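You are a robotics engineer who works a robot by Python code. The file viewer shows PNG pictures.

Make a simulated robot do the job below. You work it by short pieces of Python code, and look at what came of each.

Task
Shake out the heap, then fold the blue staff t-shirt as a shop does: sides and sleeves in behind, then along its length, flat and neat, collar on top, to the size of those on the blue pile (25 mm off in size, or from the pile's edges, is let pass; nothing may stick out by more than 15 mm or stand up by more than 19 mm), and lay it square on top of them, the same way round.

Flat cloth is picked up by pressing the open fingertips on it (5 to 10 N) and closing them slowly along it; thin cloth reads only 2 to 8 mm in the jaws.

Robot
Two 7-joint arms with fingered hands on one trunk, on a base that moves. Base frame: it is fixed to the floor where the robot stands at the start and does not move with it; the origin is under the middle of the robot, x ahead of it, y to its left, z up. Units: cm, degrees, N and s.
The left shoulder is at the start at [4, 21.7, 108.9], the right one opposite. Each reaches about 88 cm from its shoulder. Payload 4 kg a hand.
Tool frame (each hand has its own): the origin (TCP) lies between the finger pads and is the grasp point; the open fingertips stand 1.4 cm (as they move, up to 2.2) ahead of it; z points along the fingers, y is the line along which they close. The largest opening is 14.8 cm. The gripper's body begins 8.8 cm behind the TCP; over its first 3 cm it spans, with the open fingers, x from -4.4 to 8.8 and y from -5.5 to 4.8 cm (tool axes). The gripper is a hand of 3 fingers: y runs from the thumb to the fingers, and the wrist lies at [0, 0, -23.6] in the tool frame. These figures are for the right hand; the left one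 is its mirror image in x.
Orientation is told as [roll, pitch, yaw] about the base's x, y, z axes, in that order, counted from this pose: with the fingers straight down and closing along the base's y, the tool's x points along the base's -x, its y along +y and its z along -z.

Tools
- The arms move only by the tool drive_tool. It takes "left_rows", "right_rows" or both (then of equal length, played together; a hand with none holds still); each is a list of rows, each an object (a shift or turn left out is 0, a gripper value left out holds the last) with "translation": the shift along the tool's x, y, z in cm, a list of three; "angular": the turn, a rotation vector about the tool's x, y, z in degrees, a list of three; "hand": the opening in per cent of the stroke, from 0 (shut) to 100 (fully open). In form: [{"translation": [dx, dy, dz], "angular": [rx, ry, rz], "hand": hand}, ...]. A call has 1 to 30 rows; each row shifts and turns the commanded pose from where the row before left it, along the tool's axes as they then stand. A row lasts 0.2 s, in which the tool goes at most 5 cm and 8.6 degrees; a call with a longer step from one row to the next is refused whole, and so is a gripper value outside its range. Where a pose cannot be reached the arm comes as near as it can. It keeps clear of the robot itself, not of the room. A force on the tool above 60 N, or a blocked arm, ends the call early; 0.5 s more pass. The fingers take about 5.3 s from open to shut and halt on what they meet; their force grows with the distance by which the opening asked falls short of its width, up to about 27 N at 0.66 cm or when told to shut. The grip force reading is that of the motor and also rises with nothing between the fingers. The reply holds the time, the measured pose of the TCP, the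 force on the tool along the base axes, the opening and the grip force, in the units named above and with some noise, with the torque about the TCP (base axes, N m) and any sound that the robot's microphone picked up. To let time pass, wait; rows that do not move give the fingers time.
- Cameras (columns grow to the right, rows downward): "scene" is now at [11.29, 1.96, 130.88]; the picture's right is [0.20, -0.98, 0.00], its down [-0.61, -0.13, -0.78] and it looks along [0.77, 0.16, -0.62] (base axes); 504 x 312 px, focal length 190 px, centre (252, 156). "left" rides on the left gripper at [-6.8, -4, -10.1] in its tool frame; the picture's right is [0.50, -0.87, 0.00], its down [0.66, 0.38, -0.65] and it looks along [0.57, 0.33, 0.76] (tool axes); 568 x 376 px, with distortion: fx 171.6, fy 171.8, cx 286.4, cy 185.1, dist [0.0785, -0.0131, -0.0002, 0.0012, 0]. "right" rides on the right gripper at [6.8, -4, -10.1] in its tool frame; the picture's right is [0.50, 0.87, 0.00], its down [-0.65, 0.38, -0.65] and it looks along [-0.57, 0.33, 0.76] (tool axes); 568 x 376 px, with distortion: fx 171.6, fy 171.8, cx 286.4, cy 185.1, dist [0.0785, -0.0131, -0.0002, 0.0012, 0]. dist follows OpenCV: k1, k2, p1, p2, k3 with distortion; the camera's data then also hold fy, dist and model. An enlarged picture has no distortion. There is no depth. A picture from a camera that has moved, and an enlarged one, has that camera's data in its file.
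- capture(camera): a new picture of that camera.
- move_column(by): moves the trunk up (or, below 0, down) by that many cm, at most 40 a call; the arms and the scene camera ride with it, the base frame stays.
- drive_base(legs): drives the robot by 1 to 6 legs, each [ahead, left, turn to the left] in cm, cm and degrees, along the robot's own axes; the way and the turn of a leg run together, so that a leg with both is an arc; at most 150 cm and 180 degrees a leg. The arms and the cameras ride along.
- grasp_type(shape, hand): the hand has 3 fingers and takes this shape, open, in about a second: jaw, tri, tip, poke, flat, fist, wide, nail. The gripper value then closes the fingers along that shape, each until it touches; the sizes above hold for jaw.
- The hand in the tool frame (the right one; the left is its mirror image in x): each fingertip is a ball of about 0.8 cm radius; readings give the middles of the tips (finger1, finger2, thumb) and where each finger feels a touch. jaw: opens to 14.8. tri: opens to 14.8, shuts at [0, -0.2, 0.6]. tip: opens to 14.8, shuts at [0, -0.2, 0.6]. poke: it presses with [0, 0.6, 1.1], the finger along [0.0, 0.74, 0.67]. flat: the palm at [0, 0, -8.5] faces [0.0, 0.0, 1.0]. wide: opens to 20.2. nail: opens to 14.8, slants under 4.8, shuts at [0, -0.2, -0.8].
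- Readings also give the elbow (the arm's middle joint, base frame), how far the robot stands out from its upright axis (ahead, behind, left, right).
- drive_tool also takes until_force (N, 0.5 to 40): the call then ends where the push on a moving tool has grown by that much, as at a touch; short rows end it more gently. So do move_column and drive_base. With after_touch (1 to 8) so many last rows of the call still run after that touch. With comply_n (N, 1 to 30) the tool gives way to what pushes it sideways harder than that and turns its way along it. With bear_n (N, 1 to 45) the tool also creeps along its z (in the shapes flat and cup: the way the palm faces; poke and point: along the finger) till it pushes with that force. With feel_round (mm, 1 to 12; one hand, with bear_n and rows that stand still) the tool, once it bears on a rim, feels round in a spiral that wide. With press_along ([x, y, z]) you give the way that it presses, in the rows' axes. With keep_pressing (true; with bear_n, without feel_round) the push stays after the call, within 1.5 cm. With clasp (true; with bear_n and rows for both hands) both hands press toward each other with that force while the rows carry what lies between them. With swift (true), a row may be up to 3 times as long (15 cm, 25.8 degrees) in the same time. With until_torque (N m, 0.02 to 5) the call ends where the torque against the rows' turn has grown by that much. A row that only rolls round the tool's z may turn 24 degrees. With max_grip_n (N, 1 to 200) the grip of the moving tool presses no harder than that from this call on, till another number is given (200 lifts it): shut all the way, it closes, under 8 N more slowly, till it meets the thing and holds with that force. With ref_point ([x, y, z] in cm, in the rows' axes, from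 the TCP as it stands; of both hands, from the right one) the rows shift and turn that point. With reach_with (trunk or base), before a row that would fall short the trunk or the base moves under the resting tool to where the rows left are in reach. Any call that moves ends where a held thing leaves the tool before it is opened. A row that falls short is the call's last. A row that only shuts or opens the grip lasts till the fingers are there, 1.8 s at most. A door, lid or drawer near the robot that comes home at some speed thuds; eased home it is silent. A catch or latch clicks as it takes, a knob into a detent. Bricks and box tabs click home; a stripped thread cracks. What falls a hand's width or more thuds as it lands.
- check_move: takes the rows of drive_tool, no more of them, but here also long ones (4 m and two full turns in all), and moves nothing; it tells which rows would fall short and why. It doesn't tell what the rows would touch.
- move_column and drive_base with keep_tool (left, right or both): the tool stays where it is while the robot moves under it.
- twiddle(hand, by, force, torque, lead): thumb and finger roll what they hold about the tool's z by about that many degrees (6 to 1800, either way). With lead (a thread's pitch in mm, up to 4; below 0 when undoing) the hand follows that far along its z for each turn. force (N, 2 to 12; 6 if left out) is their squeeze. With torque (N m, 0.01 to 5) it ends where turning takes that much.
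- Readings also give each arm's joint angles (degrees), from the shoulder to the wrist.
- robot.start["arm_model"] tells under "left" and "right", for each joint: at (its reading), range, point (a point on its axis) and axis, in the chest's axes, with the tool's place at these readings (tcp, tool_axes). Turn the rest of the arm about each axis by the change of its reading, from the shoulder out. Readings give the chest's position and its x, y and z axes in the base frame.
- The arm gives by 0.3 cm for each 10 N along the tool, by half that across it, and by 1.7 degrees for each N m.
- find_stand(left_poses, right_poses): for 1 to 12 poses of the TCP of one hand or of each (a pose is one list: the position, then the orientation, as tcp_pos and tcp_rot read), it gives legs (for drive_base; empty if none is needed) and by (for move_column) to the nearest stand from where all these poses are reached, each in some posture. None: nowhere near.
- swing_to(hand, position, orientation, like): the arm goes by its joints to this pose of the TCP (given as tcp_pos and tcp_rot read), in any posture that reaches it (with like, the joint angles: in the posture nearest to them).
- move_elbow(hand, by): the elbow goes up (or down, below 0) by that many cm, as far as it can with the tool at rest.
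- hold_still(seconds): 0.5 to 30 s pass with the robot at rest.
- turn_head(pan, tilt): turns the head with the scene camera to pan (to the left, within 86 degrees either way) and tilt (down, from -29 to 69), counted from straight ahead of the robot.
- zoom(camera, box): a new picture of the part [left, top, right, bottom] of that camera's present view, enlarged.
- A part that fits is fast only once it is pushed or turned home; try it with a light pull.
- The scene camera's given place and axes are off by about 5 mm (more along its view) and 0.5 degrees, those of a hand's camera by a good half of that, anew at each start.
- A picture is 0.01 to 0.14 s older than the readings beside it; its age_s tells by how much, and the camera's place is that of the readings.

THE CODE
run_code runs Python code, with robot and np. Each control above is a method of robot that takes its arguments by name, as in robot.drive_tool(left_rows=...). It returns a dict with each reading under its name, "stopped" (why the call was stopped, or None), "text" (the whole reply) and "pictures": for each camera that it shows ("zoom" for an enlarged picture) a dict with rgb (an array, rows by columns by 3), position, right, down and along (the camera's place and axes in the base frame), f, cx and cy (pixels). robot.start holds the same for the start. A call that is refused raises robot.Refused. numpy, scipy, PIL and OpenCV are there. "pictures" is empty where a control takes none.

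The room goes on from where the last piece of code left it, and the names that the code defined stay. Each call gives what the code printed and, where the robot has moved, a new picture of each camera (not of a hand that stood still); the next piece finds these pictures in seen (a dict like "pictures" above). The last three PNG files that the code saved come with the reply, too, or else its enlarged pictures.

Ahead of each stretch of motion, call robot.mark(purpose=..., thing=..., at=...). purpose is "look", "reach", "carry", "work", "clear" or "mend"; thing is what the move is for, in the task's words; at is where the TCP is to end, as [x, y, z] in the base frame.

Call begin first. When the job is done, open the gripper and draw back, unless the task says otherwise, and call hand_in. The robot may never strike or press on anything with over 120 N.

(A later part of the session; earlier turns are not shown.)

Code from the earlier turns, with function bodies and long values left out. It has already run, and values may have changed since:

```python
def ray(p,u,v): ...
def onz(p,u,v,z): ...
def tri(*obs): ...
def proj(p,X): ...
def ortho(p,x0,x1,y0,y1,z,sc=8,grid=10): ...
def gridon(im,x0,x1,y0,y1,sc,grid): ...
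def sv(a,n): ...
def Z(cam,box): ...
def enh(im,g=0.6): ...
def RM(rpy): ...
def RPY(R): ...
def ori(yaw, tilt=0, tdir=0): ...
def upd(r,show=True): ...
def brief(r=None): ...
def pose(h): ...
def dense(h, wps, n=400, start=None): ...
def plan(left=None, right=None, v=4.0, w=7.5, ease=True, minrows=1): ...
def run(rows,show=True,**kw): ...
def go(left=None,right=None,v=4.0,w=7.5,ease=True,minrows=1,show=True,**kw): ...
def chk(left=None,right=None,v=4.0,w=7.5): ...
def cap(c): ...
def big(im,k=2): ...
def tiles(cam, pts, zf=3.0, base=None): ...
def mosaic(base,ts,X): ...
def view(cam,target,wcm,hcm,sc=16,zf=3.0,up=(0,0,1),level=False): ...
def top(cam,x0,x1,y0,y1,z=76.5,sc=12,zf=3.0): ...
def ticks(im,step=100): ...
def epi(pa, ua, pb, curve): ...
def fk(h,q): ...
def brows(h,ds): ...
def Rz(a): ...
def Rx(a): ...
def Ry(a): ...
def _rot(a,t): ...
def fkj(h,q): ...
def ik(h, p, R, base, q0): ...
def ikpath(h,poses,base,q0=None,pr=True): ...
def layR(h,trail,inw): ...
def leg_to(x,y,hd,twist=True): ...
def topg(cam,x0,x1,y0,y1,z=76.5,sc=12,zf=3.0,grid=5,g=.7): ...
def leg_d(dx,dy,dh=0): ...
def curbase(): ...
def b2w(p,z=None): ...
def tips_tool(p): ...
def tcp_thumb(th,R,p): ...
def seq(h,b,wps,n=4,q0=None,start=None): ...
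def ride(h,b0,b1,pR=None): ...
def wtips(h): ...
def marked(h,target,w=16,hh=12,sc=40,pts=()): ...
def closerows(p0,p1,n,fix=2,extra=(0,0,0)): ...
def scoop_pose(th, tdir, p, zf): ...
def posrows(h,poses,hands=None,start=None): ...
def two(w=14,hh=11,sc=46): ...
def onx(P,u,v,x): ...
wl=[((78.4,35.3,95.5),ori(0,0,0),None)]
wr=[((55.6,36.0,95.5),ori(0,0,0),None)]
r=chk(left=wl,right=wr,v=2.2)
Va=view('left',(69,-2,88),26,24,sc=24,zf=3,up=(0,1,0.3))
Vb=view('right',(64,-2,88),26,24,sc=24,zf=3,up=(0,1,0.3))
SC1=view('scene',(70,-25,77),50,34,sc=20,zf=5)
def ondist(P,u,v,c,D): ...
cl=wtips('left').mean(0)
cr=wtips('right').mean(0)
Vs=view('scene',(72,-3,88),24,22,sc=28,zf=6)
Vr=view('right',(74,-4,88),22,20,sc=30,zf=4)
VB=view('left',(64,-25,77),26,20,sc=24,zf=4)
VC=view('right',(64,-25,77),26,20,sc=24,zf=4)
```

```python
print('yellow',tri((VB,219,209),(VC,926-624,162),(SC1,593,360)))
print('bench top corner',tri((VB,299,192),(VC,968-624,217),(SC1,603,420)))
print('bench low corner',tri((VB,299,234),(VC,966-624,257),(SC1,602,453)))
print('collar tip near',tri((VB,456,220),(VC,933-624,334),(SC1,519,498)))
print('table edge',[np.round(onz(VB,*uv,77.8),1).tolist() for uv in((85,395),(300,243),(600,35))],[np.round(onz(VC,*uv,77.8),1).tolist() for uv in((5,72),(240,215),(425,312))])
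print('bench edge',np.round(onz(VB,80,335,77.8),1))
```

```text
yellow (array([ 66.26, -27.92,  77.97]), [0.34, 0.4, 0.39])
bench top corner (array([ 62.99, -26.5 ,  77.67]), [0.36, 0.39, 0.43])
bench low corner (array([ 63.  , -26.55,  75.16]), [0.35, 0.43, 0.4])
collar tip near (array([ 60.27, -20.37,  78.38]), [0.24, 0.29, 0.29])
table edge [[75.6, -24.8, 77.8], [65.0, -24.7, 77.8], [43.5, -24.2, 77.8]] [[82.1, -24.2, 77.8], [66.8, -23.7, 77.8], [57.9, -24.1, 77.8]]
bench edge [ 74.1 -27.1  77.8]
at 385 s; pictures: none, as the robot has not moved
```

```python
upd(robot.drive_base(legs=[leg_d(0.4,-16,0)],keep_tool='both'))
wl=[((77.0,-5.5,91.0),ori(-50,15,90),None)]; wr=[((54.9,-5.0,91.0),ori(20,15,90),None)]
r=chk(left=wl,right=wr,v=1.5,w=6)
if 'fall short' not in r['text']:
    go(left=wl,right=wr,v=1.5,w=6)
    Va=view('left',(71,-6,85),26,24,sc=24,zf=3,up=(0,1,0.3)); Vb=view('right',(62,-6,85),26,24,sc=24,zf=3,up=(0,1,0.3))
    sv(np.hstack([ticks(enh(Va['rgb'],.5)),ticks(enh(Vb['rgb'],.5))]),'a.png')
    V=view('scene',(67,0,84),50,36,sc=20,zf=4); sv(ticks(enh(V['rgb'],.6)),'b.png')
```

```text
t 388.9 stopped: None base [14.12, -12.76, -14.3] chest z 108.07
  left [77.7, -1.16, 95.44] [-0.1, -0.2, -0.2] F [-0.8, -0.6, 0.1] gap 1.55 gf 27.5 q [114, 34, -115, 73, -101, 104, -75]
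  right [55.09, -0.48, 95.52] [-0.1, -0.2, 0.0] F [0.7, 0.0, 0.2] gap 1.73 gf 27.2 q [101, -21, -80, 74, -124, 122, 130]
11 rows: every row is in reach
left fingertips at the last pose, as now bent (base frame): [[77.8, -5.9, 90.7], [76.8, -4.9, 91.0], [76.2, -6.1, 90.5]]
right fingertips at the last pose, as now bent (base frame): [[54.0, -4.9, 90.9], [55.4, -4.5, 91.1], [55.2, -5.9, 90.5]]
t 391.8 stopped: None base [14.12, -12.76, -14.3] chest z 108.07
  left [77.02, -5.53, 91.05] [9.7, 11.6, -48.7] F [-0.1, 0.3, 0.6] gap 1.53 gf 26.9 q [112, 20, -124, 68, -103, 106, -119]
  right [54.88, -5.0, 91.0] [14.0, -5.2, 19.1] F [0.5, -0.4, 1.0] gap 1.73 gf 27.2 q [88, -5, -77, 95, -124, 108, 121]
at 393 s; pictures: scene, right, left, a.png, b.png
```

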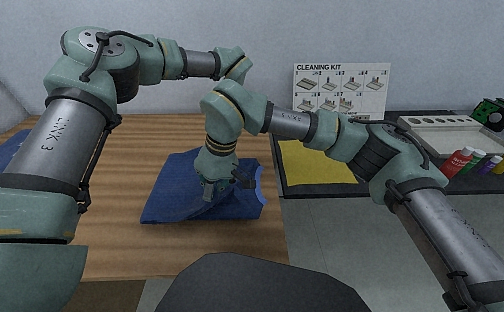

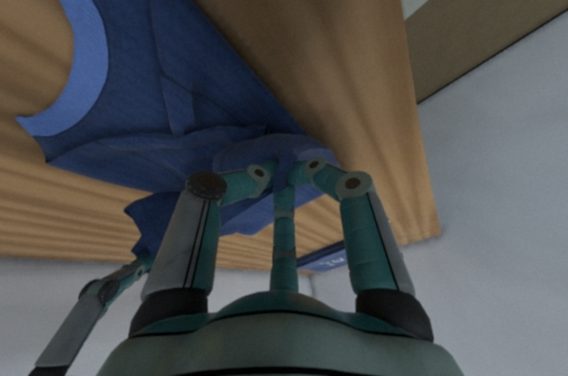

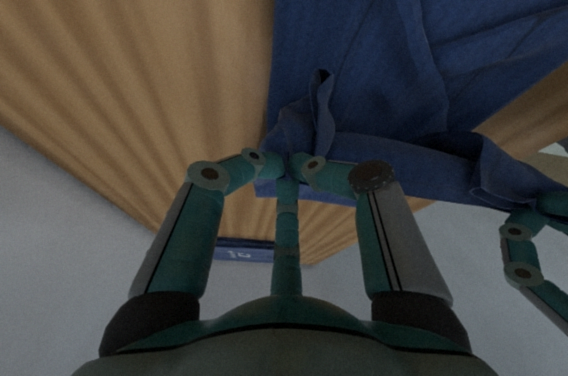

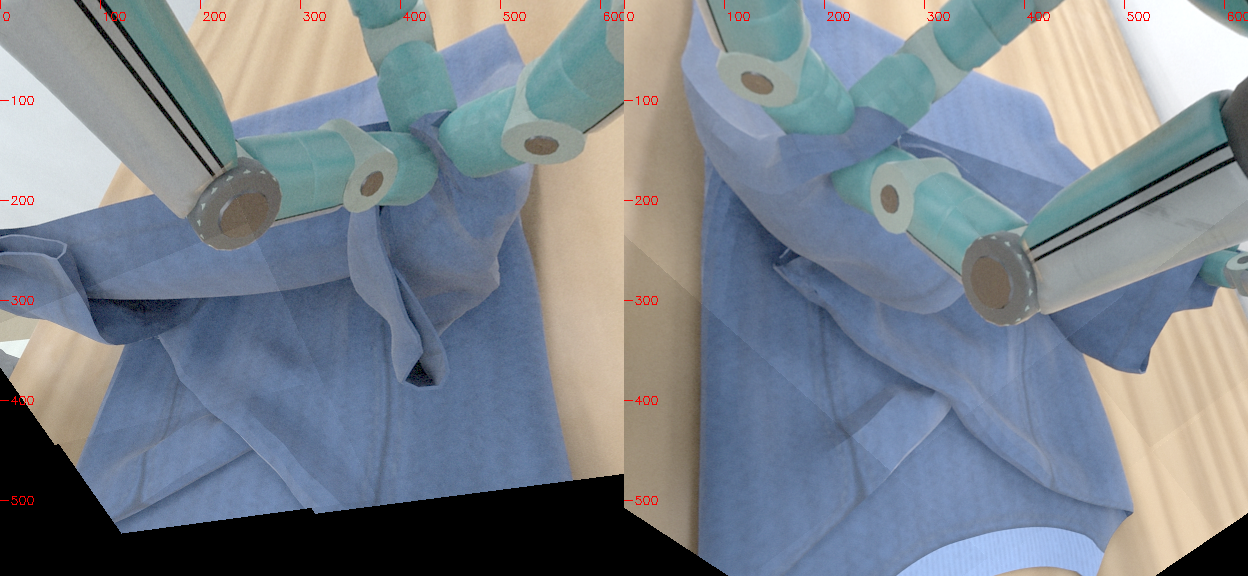

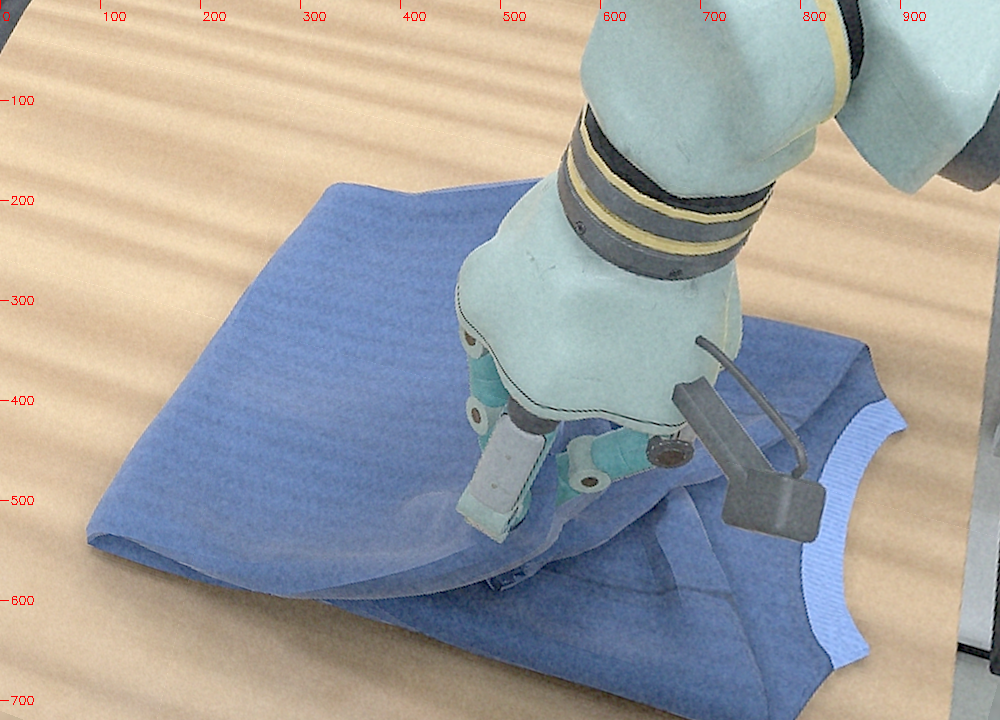

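```python
print('corner',tri((Va,438,385),(Vb,519,372)),tri((Va,408,385),(Vb,519,372)))
print('knee',tri((Va,498,287),(Vb,1172-624,312)), tri((Va,440,332),(Vb,1150-624,340)))
V1=view('right',(76,-7,86),18,16,sc=36,zf=5); V2=view('left',(76,-8,86),18,16,sc=36,zf=3,up=(0,1,.3))
sv(np.hstack([ticks(enh(V1['rgb'],.45)),ticks(enh(V2['rgb'],.45))]),'a.png')
V3=view('left',(62,-5,87),20,16,sc=36,zf=4); sv(ticks(enh(V3['rgb'],.45)),'b.png')
```

```text
corner (array([ 76.  , -10.02,  84.85]), [0.3, 0.3]) (array([ 75.13, -10.15,  85.31]), [0.31, 0.31])
knee (array([78.16, -7.17, 86.42]), [0.61, 0.61]) (array([76.25, -8.47, 85.69]), [0.37, 0.37])
at 393 s; pictures: a.png, b.png
```

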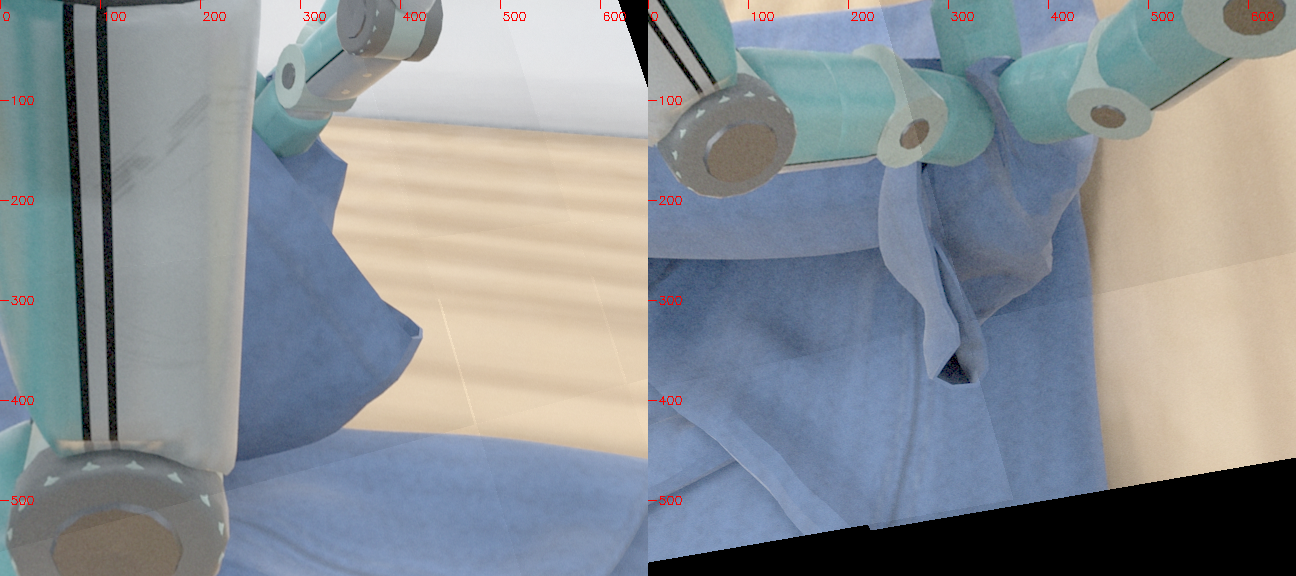

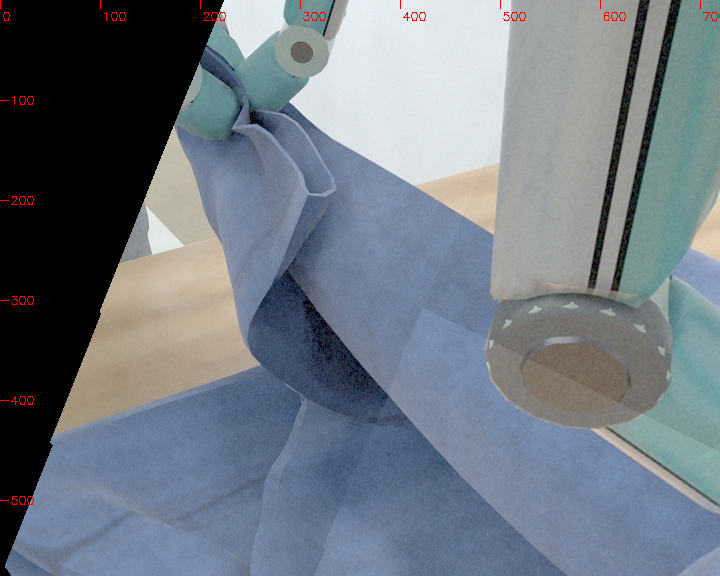

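```python
wl=[((72.0,-7.0,89.0),None,None),((71.5,-7.6,85.3),ori(-40,15,90),None)]
wr=[((52.8,-6.2,89.3),None,None),((52.6,-6.8,86.3),ori(20,15,90),None)]
r=chk(left=wl,right=wr,v=1.3,w=6)
def look2(c=(67,-8,82)):
    global Va,Vb,Vs
    Va=view('left',(c[0]+5,c[1],c[2]),24,20,sc=26,zf=3,up=(0,1,0.5)); Vb=view('right',(c[0]-3,c[1],c[2]),24,20,sc=26,zf=3,up=(0,1,0.8))
    sv(np.hstack([ticks(enh(Va['rgb'],.5)),ticks(enh(Vb['rgb'],.5))]),'a.png')
    Vs=view('scene',(67,0,82),50,36,sc=20,zf=4); sv(ticks(enh(Vs['rgb'],.6)),'b.png')
if 'fall short' not in r['text']:
    go(left=wl,right=wr,v=1.3,w=6); look2()
```

```text
9 rows: every row is in reach
left fingertips at the last pose, as now bent (base frame): [[72.3, -7.7, 85.0], [71.2, -6.9, 85.2], [70.8, -8.3, 84.7]]
right fingertips at the last pose, as now bent (base frame): [[51.7, -6.7, 86.2], [53.1, -6.3, 86.4], [52.9, -7.7, 85.8]]
t 395.1 stopped: None base [14.12, -12.76, -14.3] chest z 108.07
  left [71.49, -7.59, 85.24] [11.7, 9.4, -39.2] F [-0.1, -0.2, 1.2] gap 1.53 gf 26.4 q [108, 22, -120, 85, -107, 100, -91]
  right [52.55, -6.84, 86.31] [14.0, -5.1, 19.6] F [0.2, -0.3, 0.7] gap 1.73 gf 27.0 q [83, -2, -80, 103, -128, 105, 126]
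at 397 s; pictures: scene, right, left, a.png, b.png
```

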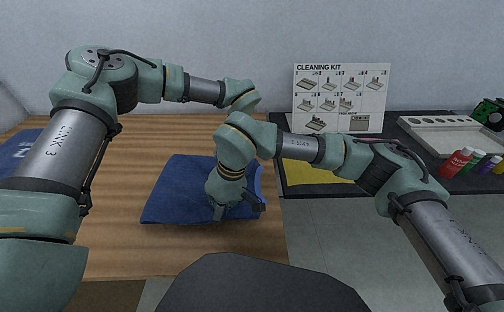

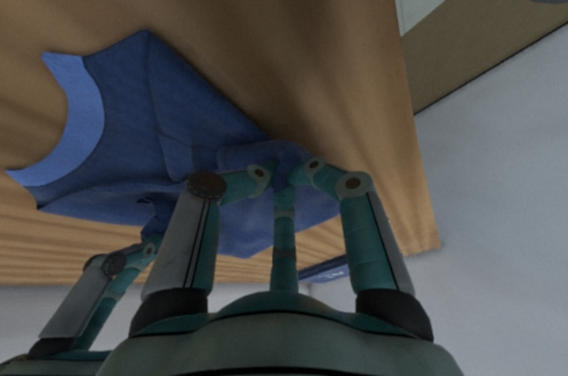

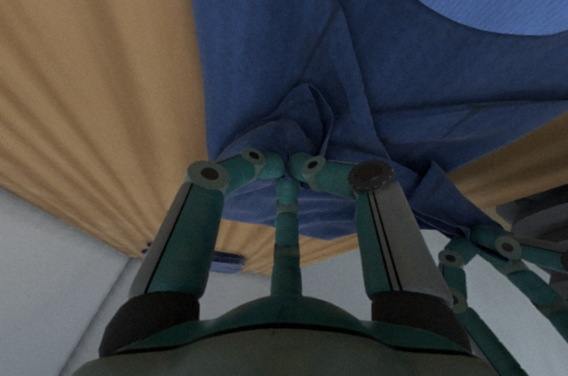

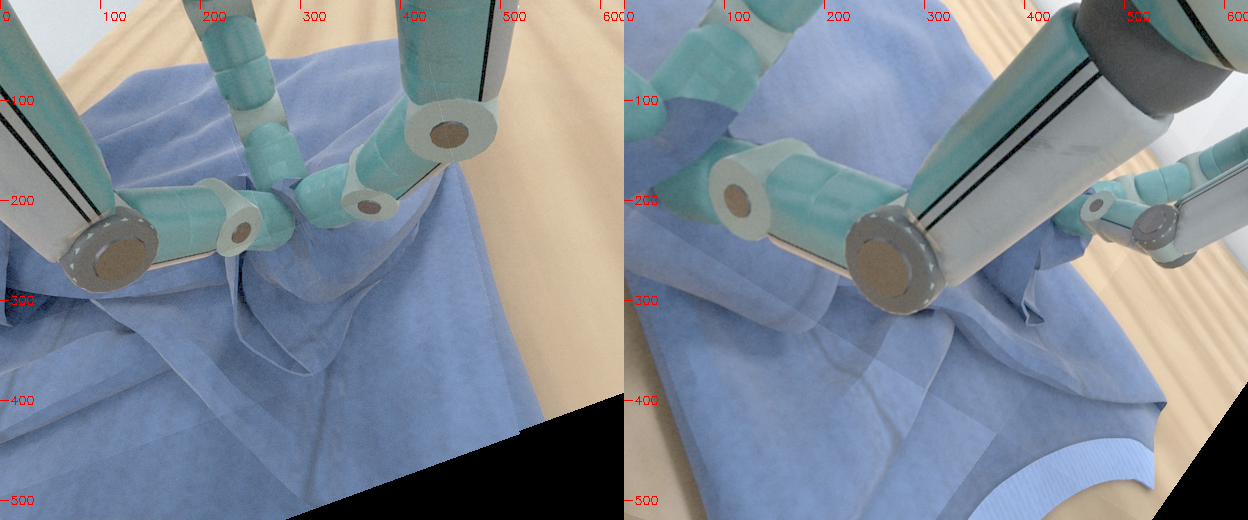

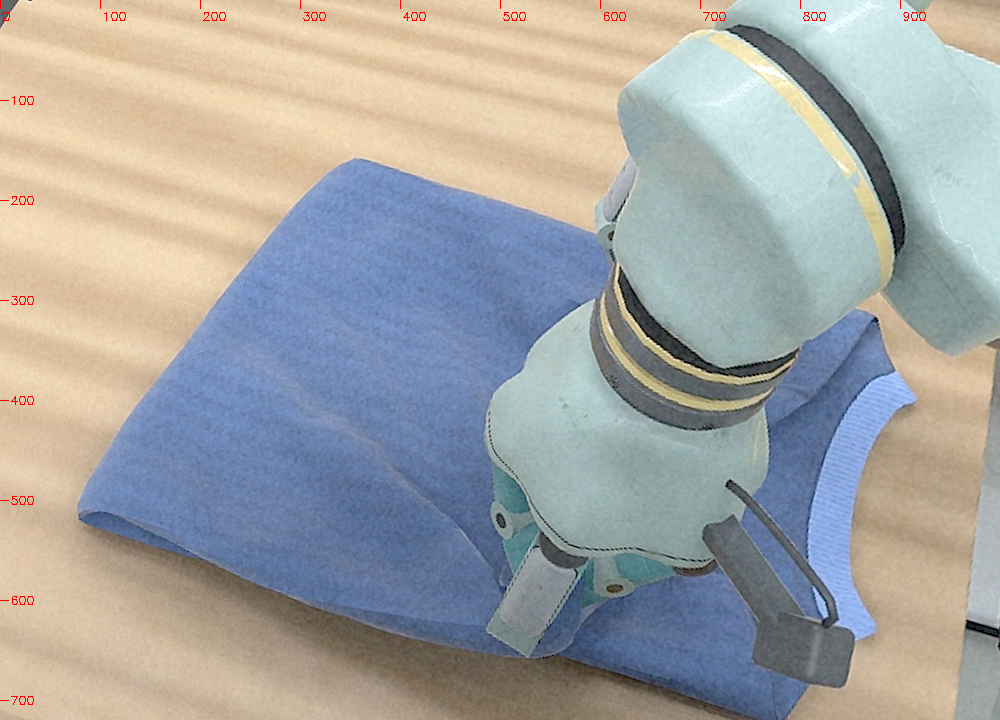

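```python
print('corner',tri((Va,312,375),(Vb,405,324)),tri((Va,320,372),(Vb,419,322)))
V1=view('right',(72,-10,82),14,12,sc=46,zf=5); V2=view('left',(72,-10,82),14,12,sc=46,zf=3,up=(0,1,.5))
sv(np.hstack([ticks(enh(V1['rgb'],.45)),ticks(enh(V2['rgb'],.45))]),'a.png')
```

```text
corner (array([ 71.81, -10.92,  78.98]), [0.36, 0.36]) (array([ 72.2 , -11.11,  79.52]), [0.29, 0.29])
at 397 s; pictures: a.png
```

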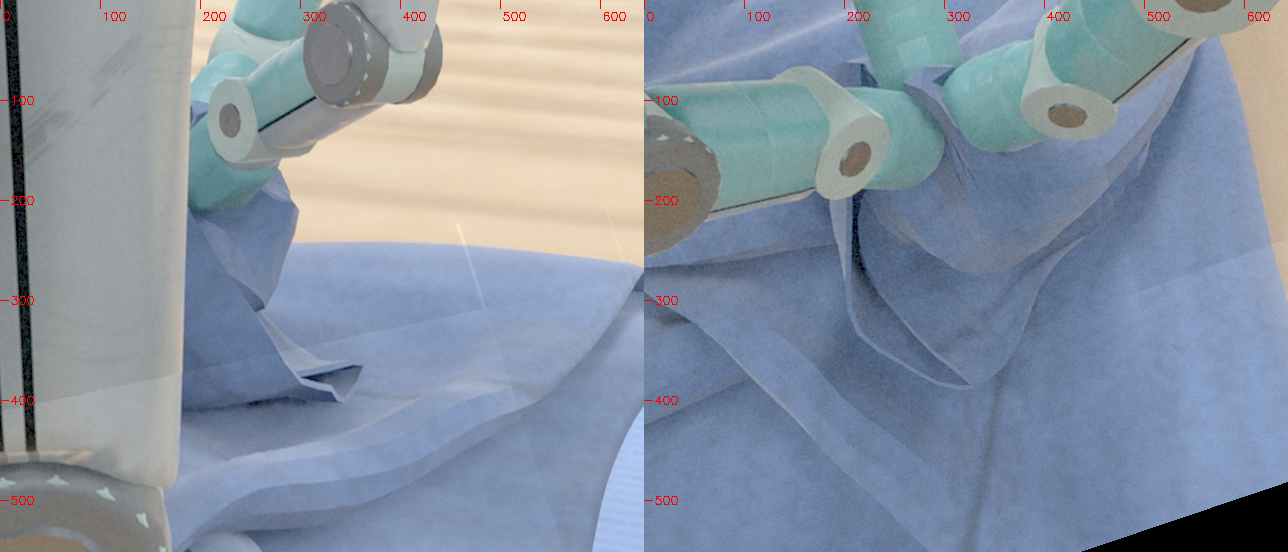

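```python
wl=[((77.0,-8.8,85.2),ori(-25,15,90),None),((80.6,-9.8,84.9),ori(-10,15,90),None)]
wr=[((55.0,-8.4,85.6),None,None),((57.8,-9.6,85.0),ori(12,15,90),None)]
r=chk(left=wl,right=wr,v=1.3,w=6)
if 'fall short' not in r['text']:
    go(left=wl,right=wr,v=1.3,w=6); look2((68,-10,82))
    V1=view('right',(75,-10,82),18,12,sc=40,zf=5); sv(ticks(enh(V1['rgb'],.45)),'c.png')
```

```text
9 rows: every row is in reach
left fingertips at the last pose, as now bent (base frame): [[81.4, -9.5, 84.8], [80.0, -9.4, 84.8], [80.4, -10.7, 84.3]]
right fingertips at the last pose, as now bent (base frame): [[57.0, -9.3, 84.9], [58.5, -9.1, 85.0], [58.1, -10.4, 84.5]]
t 399.6 stopped: None base [14.12, -12.76, -14.3] chest z 108.07
  left [80.6, -9.87, 84.86] [14.8, 2.7, -9.8] F [-1.3, 0.6, 0.2] gap 1.53 gf 27.7 q [101, 10, -122, 48, -105, 105, -86]
  right [57.83, -9.6, 85.03] [14.9, -3.0, 11.8] F [0.7, -0.6, 1.1] gap 1.73 gf 27.4 q [82, 1, -80, 94, -127, 104, 122]
at 409 s; pictures: scene, right, left, a.png, b.png, c.png
```

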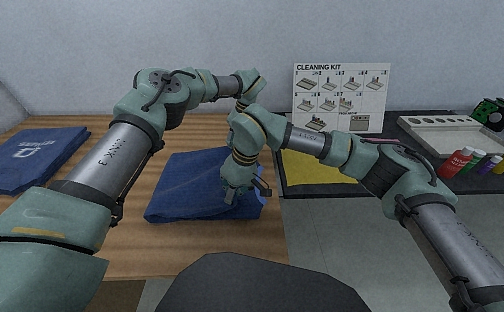

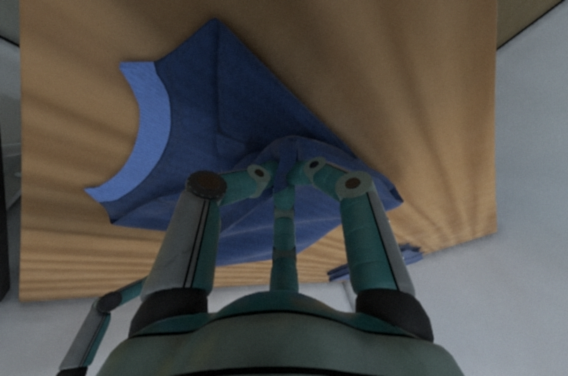

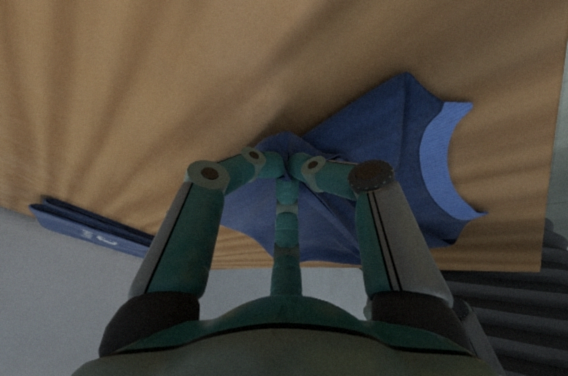

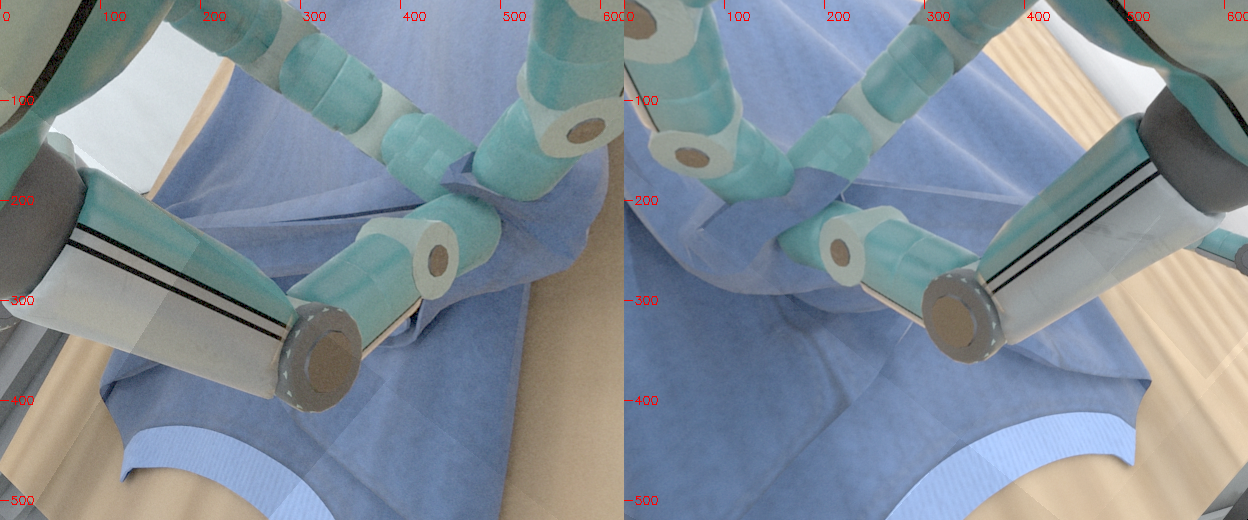

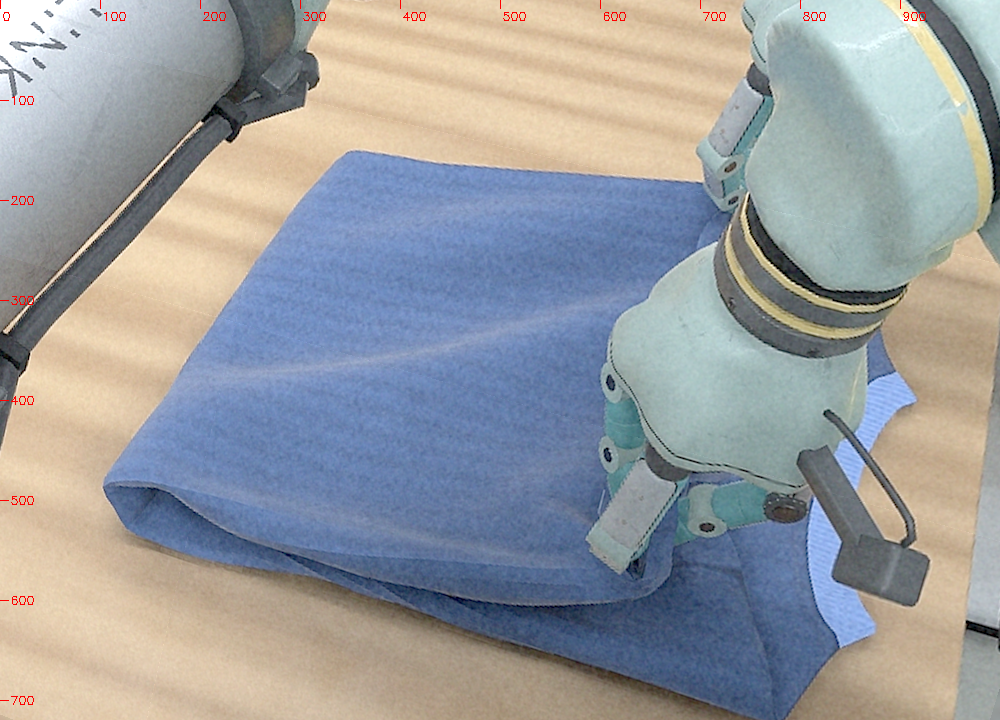

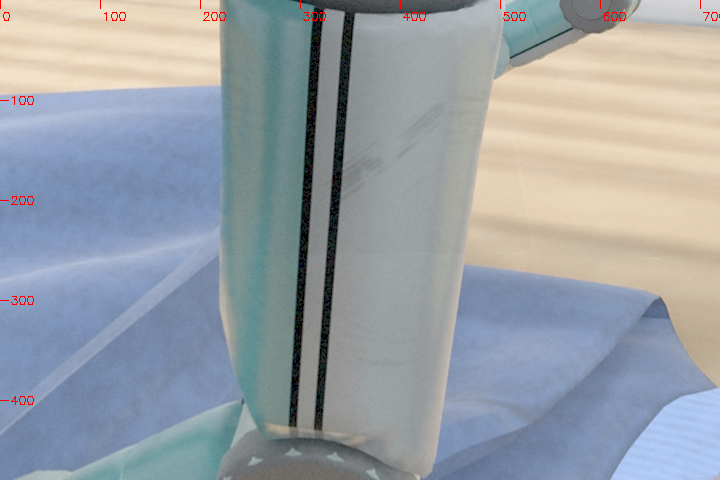

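```python
wl=[((78.2,-11.8,83.0),ori(8,15,90),None)]
wr=[((55.5,-11.3,83.0),ori(-8,15,90),None)]
r=chk(left=wl,right=wr,v=0.9,w=4)
if 'fall short' not in r['text']:
    go(left=wl,right=wr,v=0.9,w=4); look2((67,-12,81))
    sv(topg('scene',46,90,-28,24,z=80.0,sc=18,zf=4,grid=2),'c.png')
```

```text
7 rows: every row is in reach
left fingertips at the last pose, as now bent (base frame): [[78.9, -11.2, 82.9], [77.5, -11.5, 82.9], [78.3, -12.6, 82.5]]
right fingertips at the last pose, as now bent (base frame): [[54.8, -10.7, 82.9], [56.2, -11.0, 82.9], [55.4, -12.1, 82.4]]
t 411.6 stopped: None base [14.12, -12.76, -14.3] chest z 108.07
  left [78.22, -11.71, 83.01] [14.7, -2.1, 7.7] F [-0.9, 0.3, 0.5] gap 1.51 gf 26.9 q [100, 11, -120, 56, -107, 103, -59]
  right [55.49, -11.29, 82.94] [14.7, 2.2, -7.8] F [0.5, -0.6, 0.6] gap 1.71 gf 27.0 q [77, 4, -78, 101, -132, 107, 144]
at 412 s; pictures: scene, right, left, a.png, b.png, c.png
```

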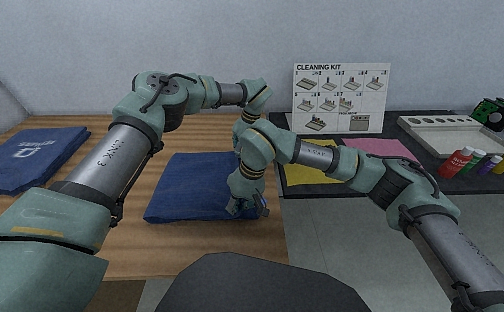

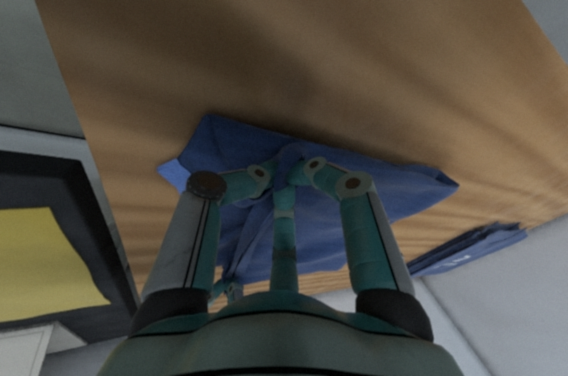

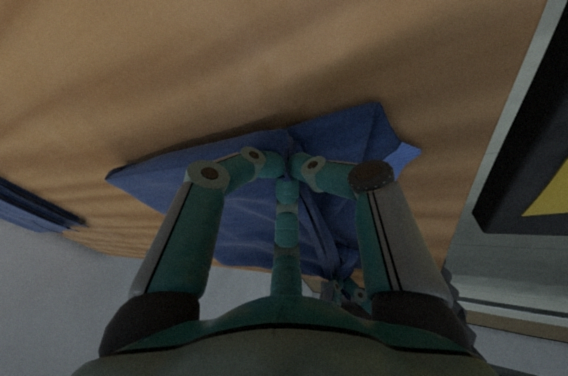

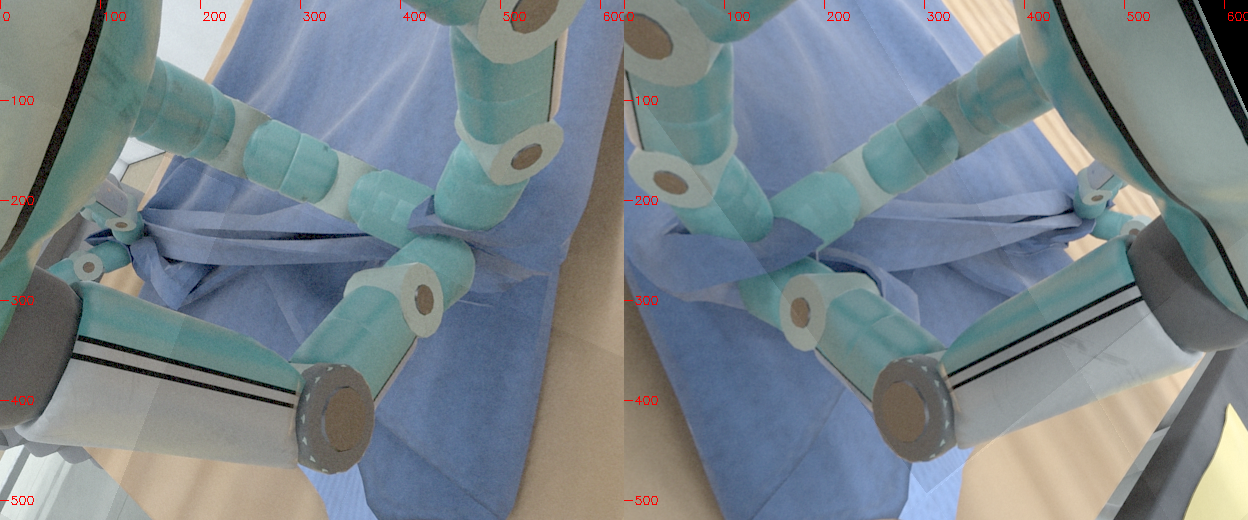

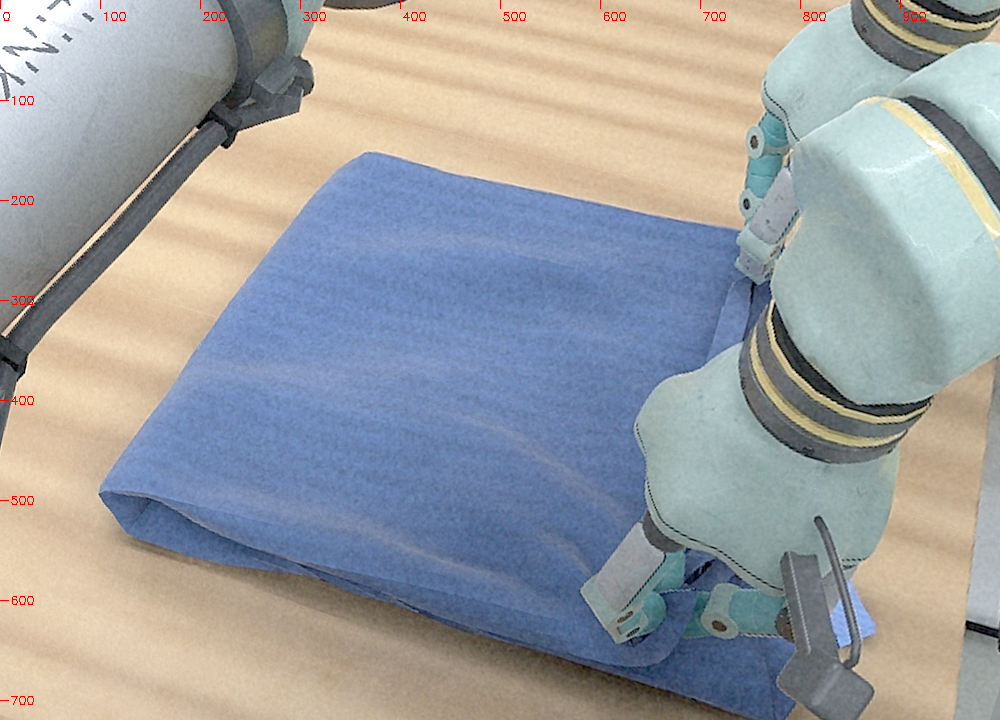

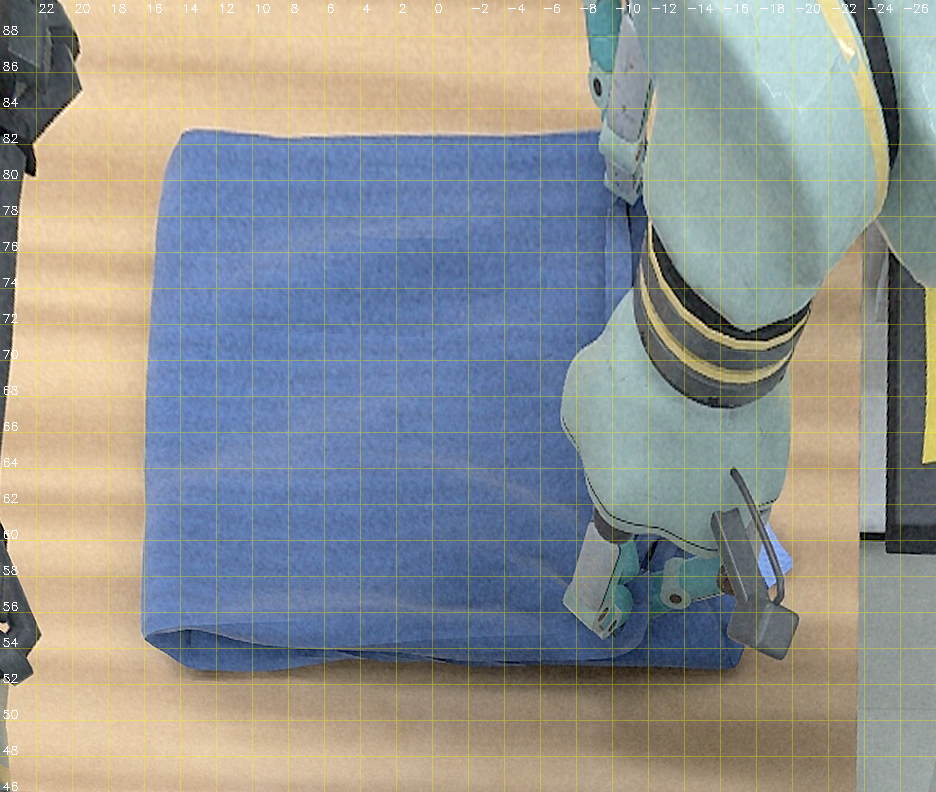

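```python
robot.mark(purpose='clear',thing='hem of the blue staff t-shirt',at=[55,-18,89])
r=robot.drive_tool(left_rows=[{'hand':22}],right_rows=[{'hand':22}]); upd(r,False)
wl=[((78.2,-15.5,82.9),ori(4,10,80),None),((78.2,-18.3,84.0),ori(0,6,70),None),((78.5,-18.5,89.0),ori(-10,5,45),None)]
wr=[((55.5,-15.2,82.9),ori(-4,10,90),None),((55.4,-18.0,84.0),ori(0,6,90),None),((54.5,-18.5,89.0),ori(10,5,90),None)]
r=chk(left=wl,right=wr,v=1.3,w=5)
if 'fall short' not in r['text']:
    go(left=wl,right=wr,v=1.3,w=5); look2((67,-12,80))
    sv(topg('scene',46,90,-28,24,z=80.0,sc=18,zf=4,grid=2),'c.png')
```

```text
11 rows: every row is in reach
left fingertips at the last pose, as now bent (base frame): [[80.2, -17.9, 88.6], [77.0, -17.3, 88.4], [78.1, -20.4, 88.3]]
right fingertips at the last pose, as now bent (base frame): [[52.3, -17.6, 88.5], [56.4, -16.9, 88.6], [55.0, -20.8, 88.2]]
t 417.0 stopped: None base [14.12, -12.76, -14.3] chest z 108.07
  left [78.4, -18.57, 88.97] [4.2, -2.7, -10.0] F [0.1, -0.3, -0.2] gap 3.4 gf 0.0 q [104, 10, -113, 56, -102, 99, -74]
  right [54.55, -18.57, 88.95] [5.3, -1.2, 9.9] F [0.0, 0.1, -0.3] gap 3.22 gf 0.1 q [90, 10, -82, 106, -124, 113, 125]
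at 417 s; pictures: scene, right, left, a.png, b.png, c.png
```

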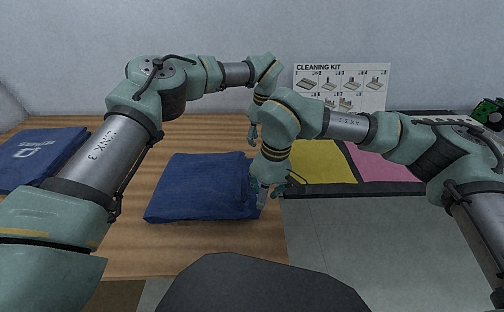

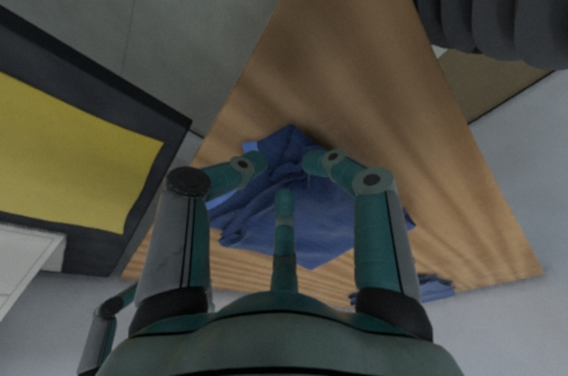

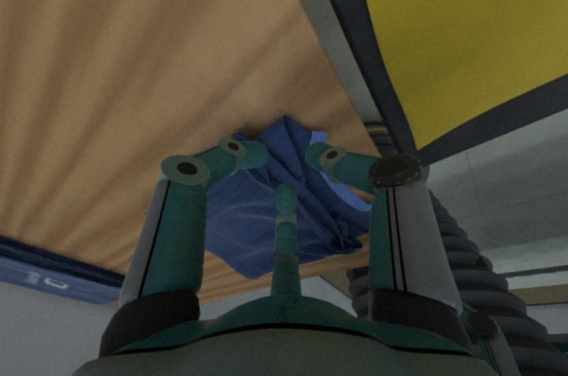

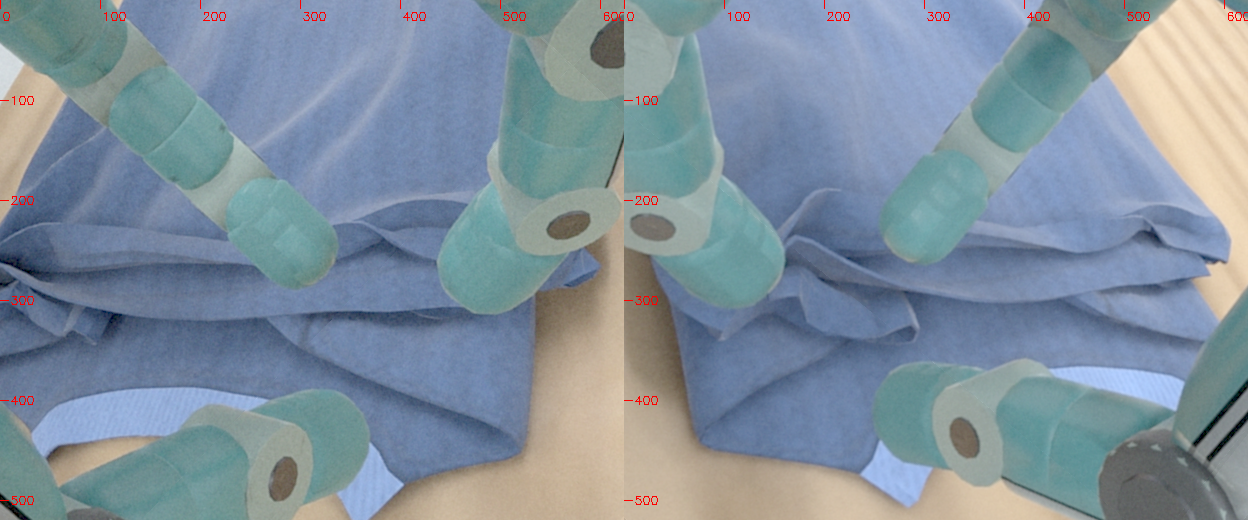

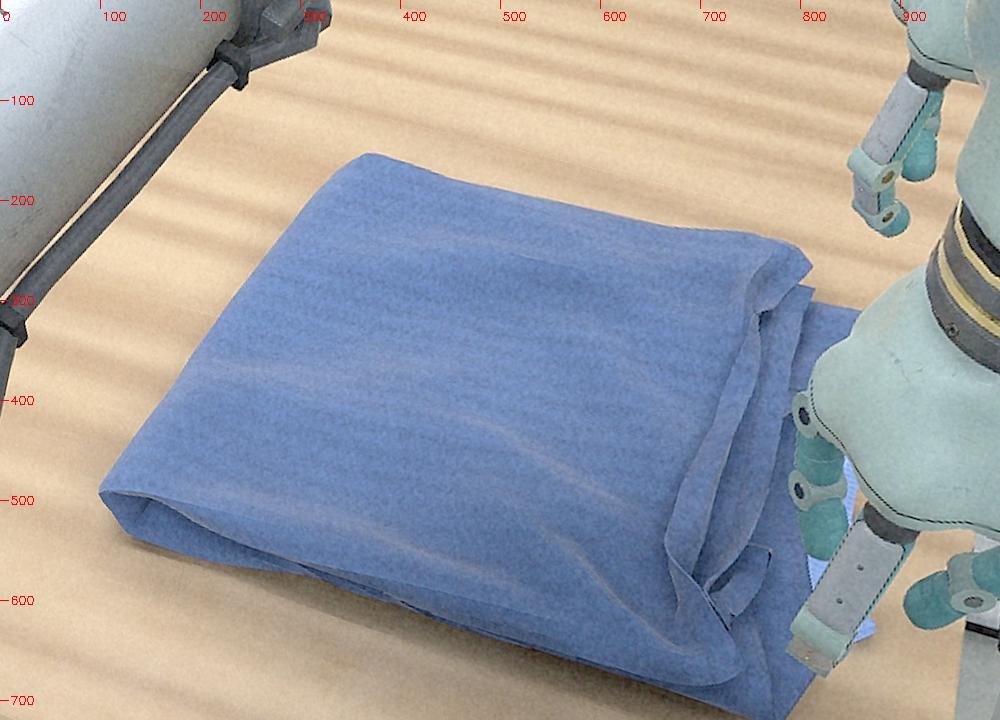

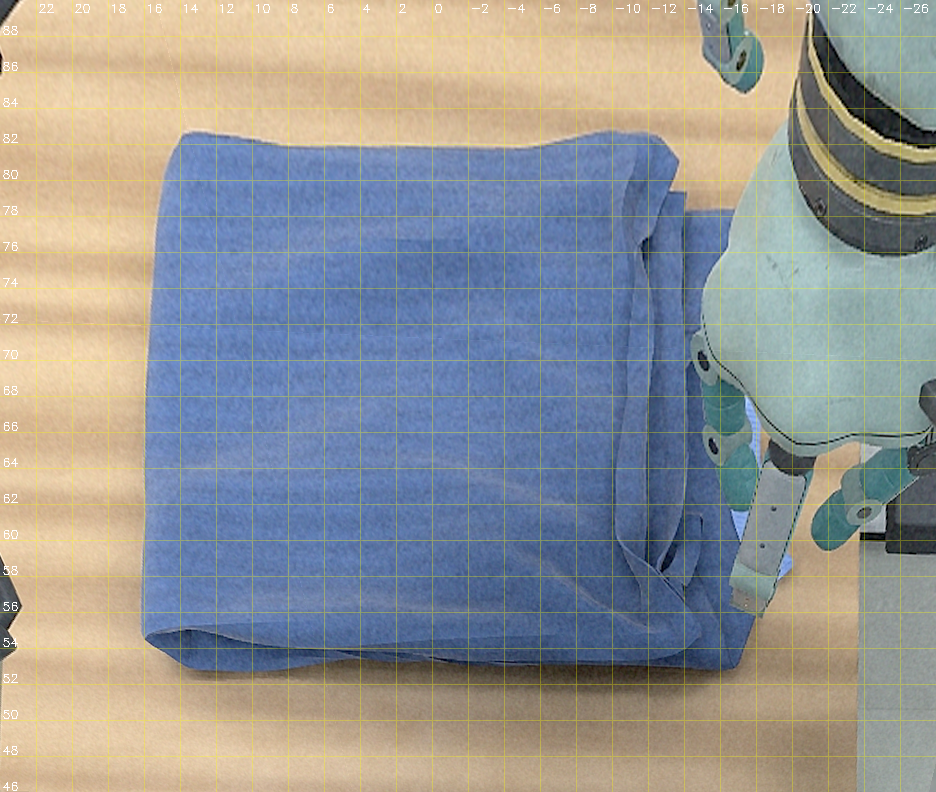

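```python
W1=view('scene',(67,-2,80),46,34,sc=24,zf=5); W2=view('right',(60,-6,80),34,22,sc=30,zf=3); W3=view('left',(73,-6,80),34,22,sc=30,zf=3)
sv(ticks(enh(W1['rgb'],.6)),'a.png'); sv(ticks(enh(W2['rgb'],.5)),'b.png'); sv(ticks(enh(W3['rgb'],.5)),'c.png')
print(W1['position'],W2['position'],W3['position'])
```

```text
[ 25.24 -13.94 129.57] [ 48.42 -24.62  98.53] [ 83.94 -24.28  99.09]
at 417 s; pictures: a.png, b.png, c.png
```

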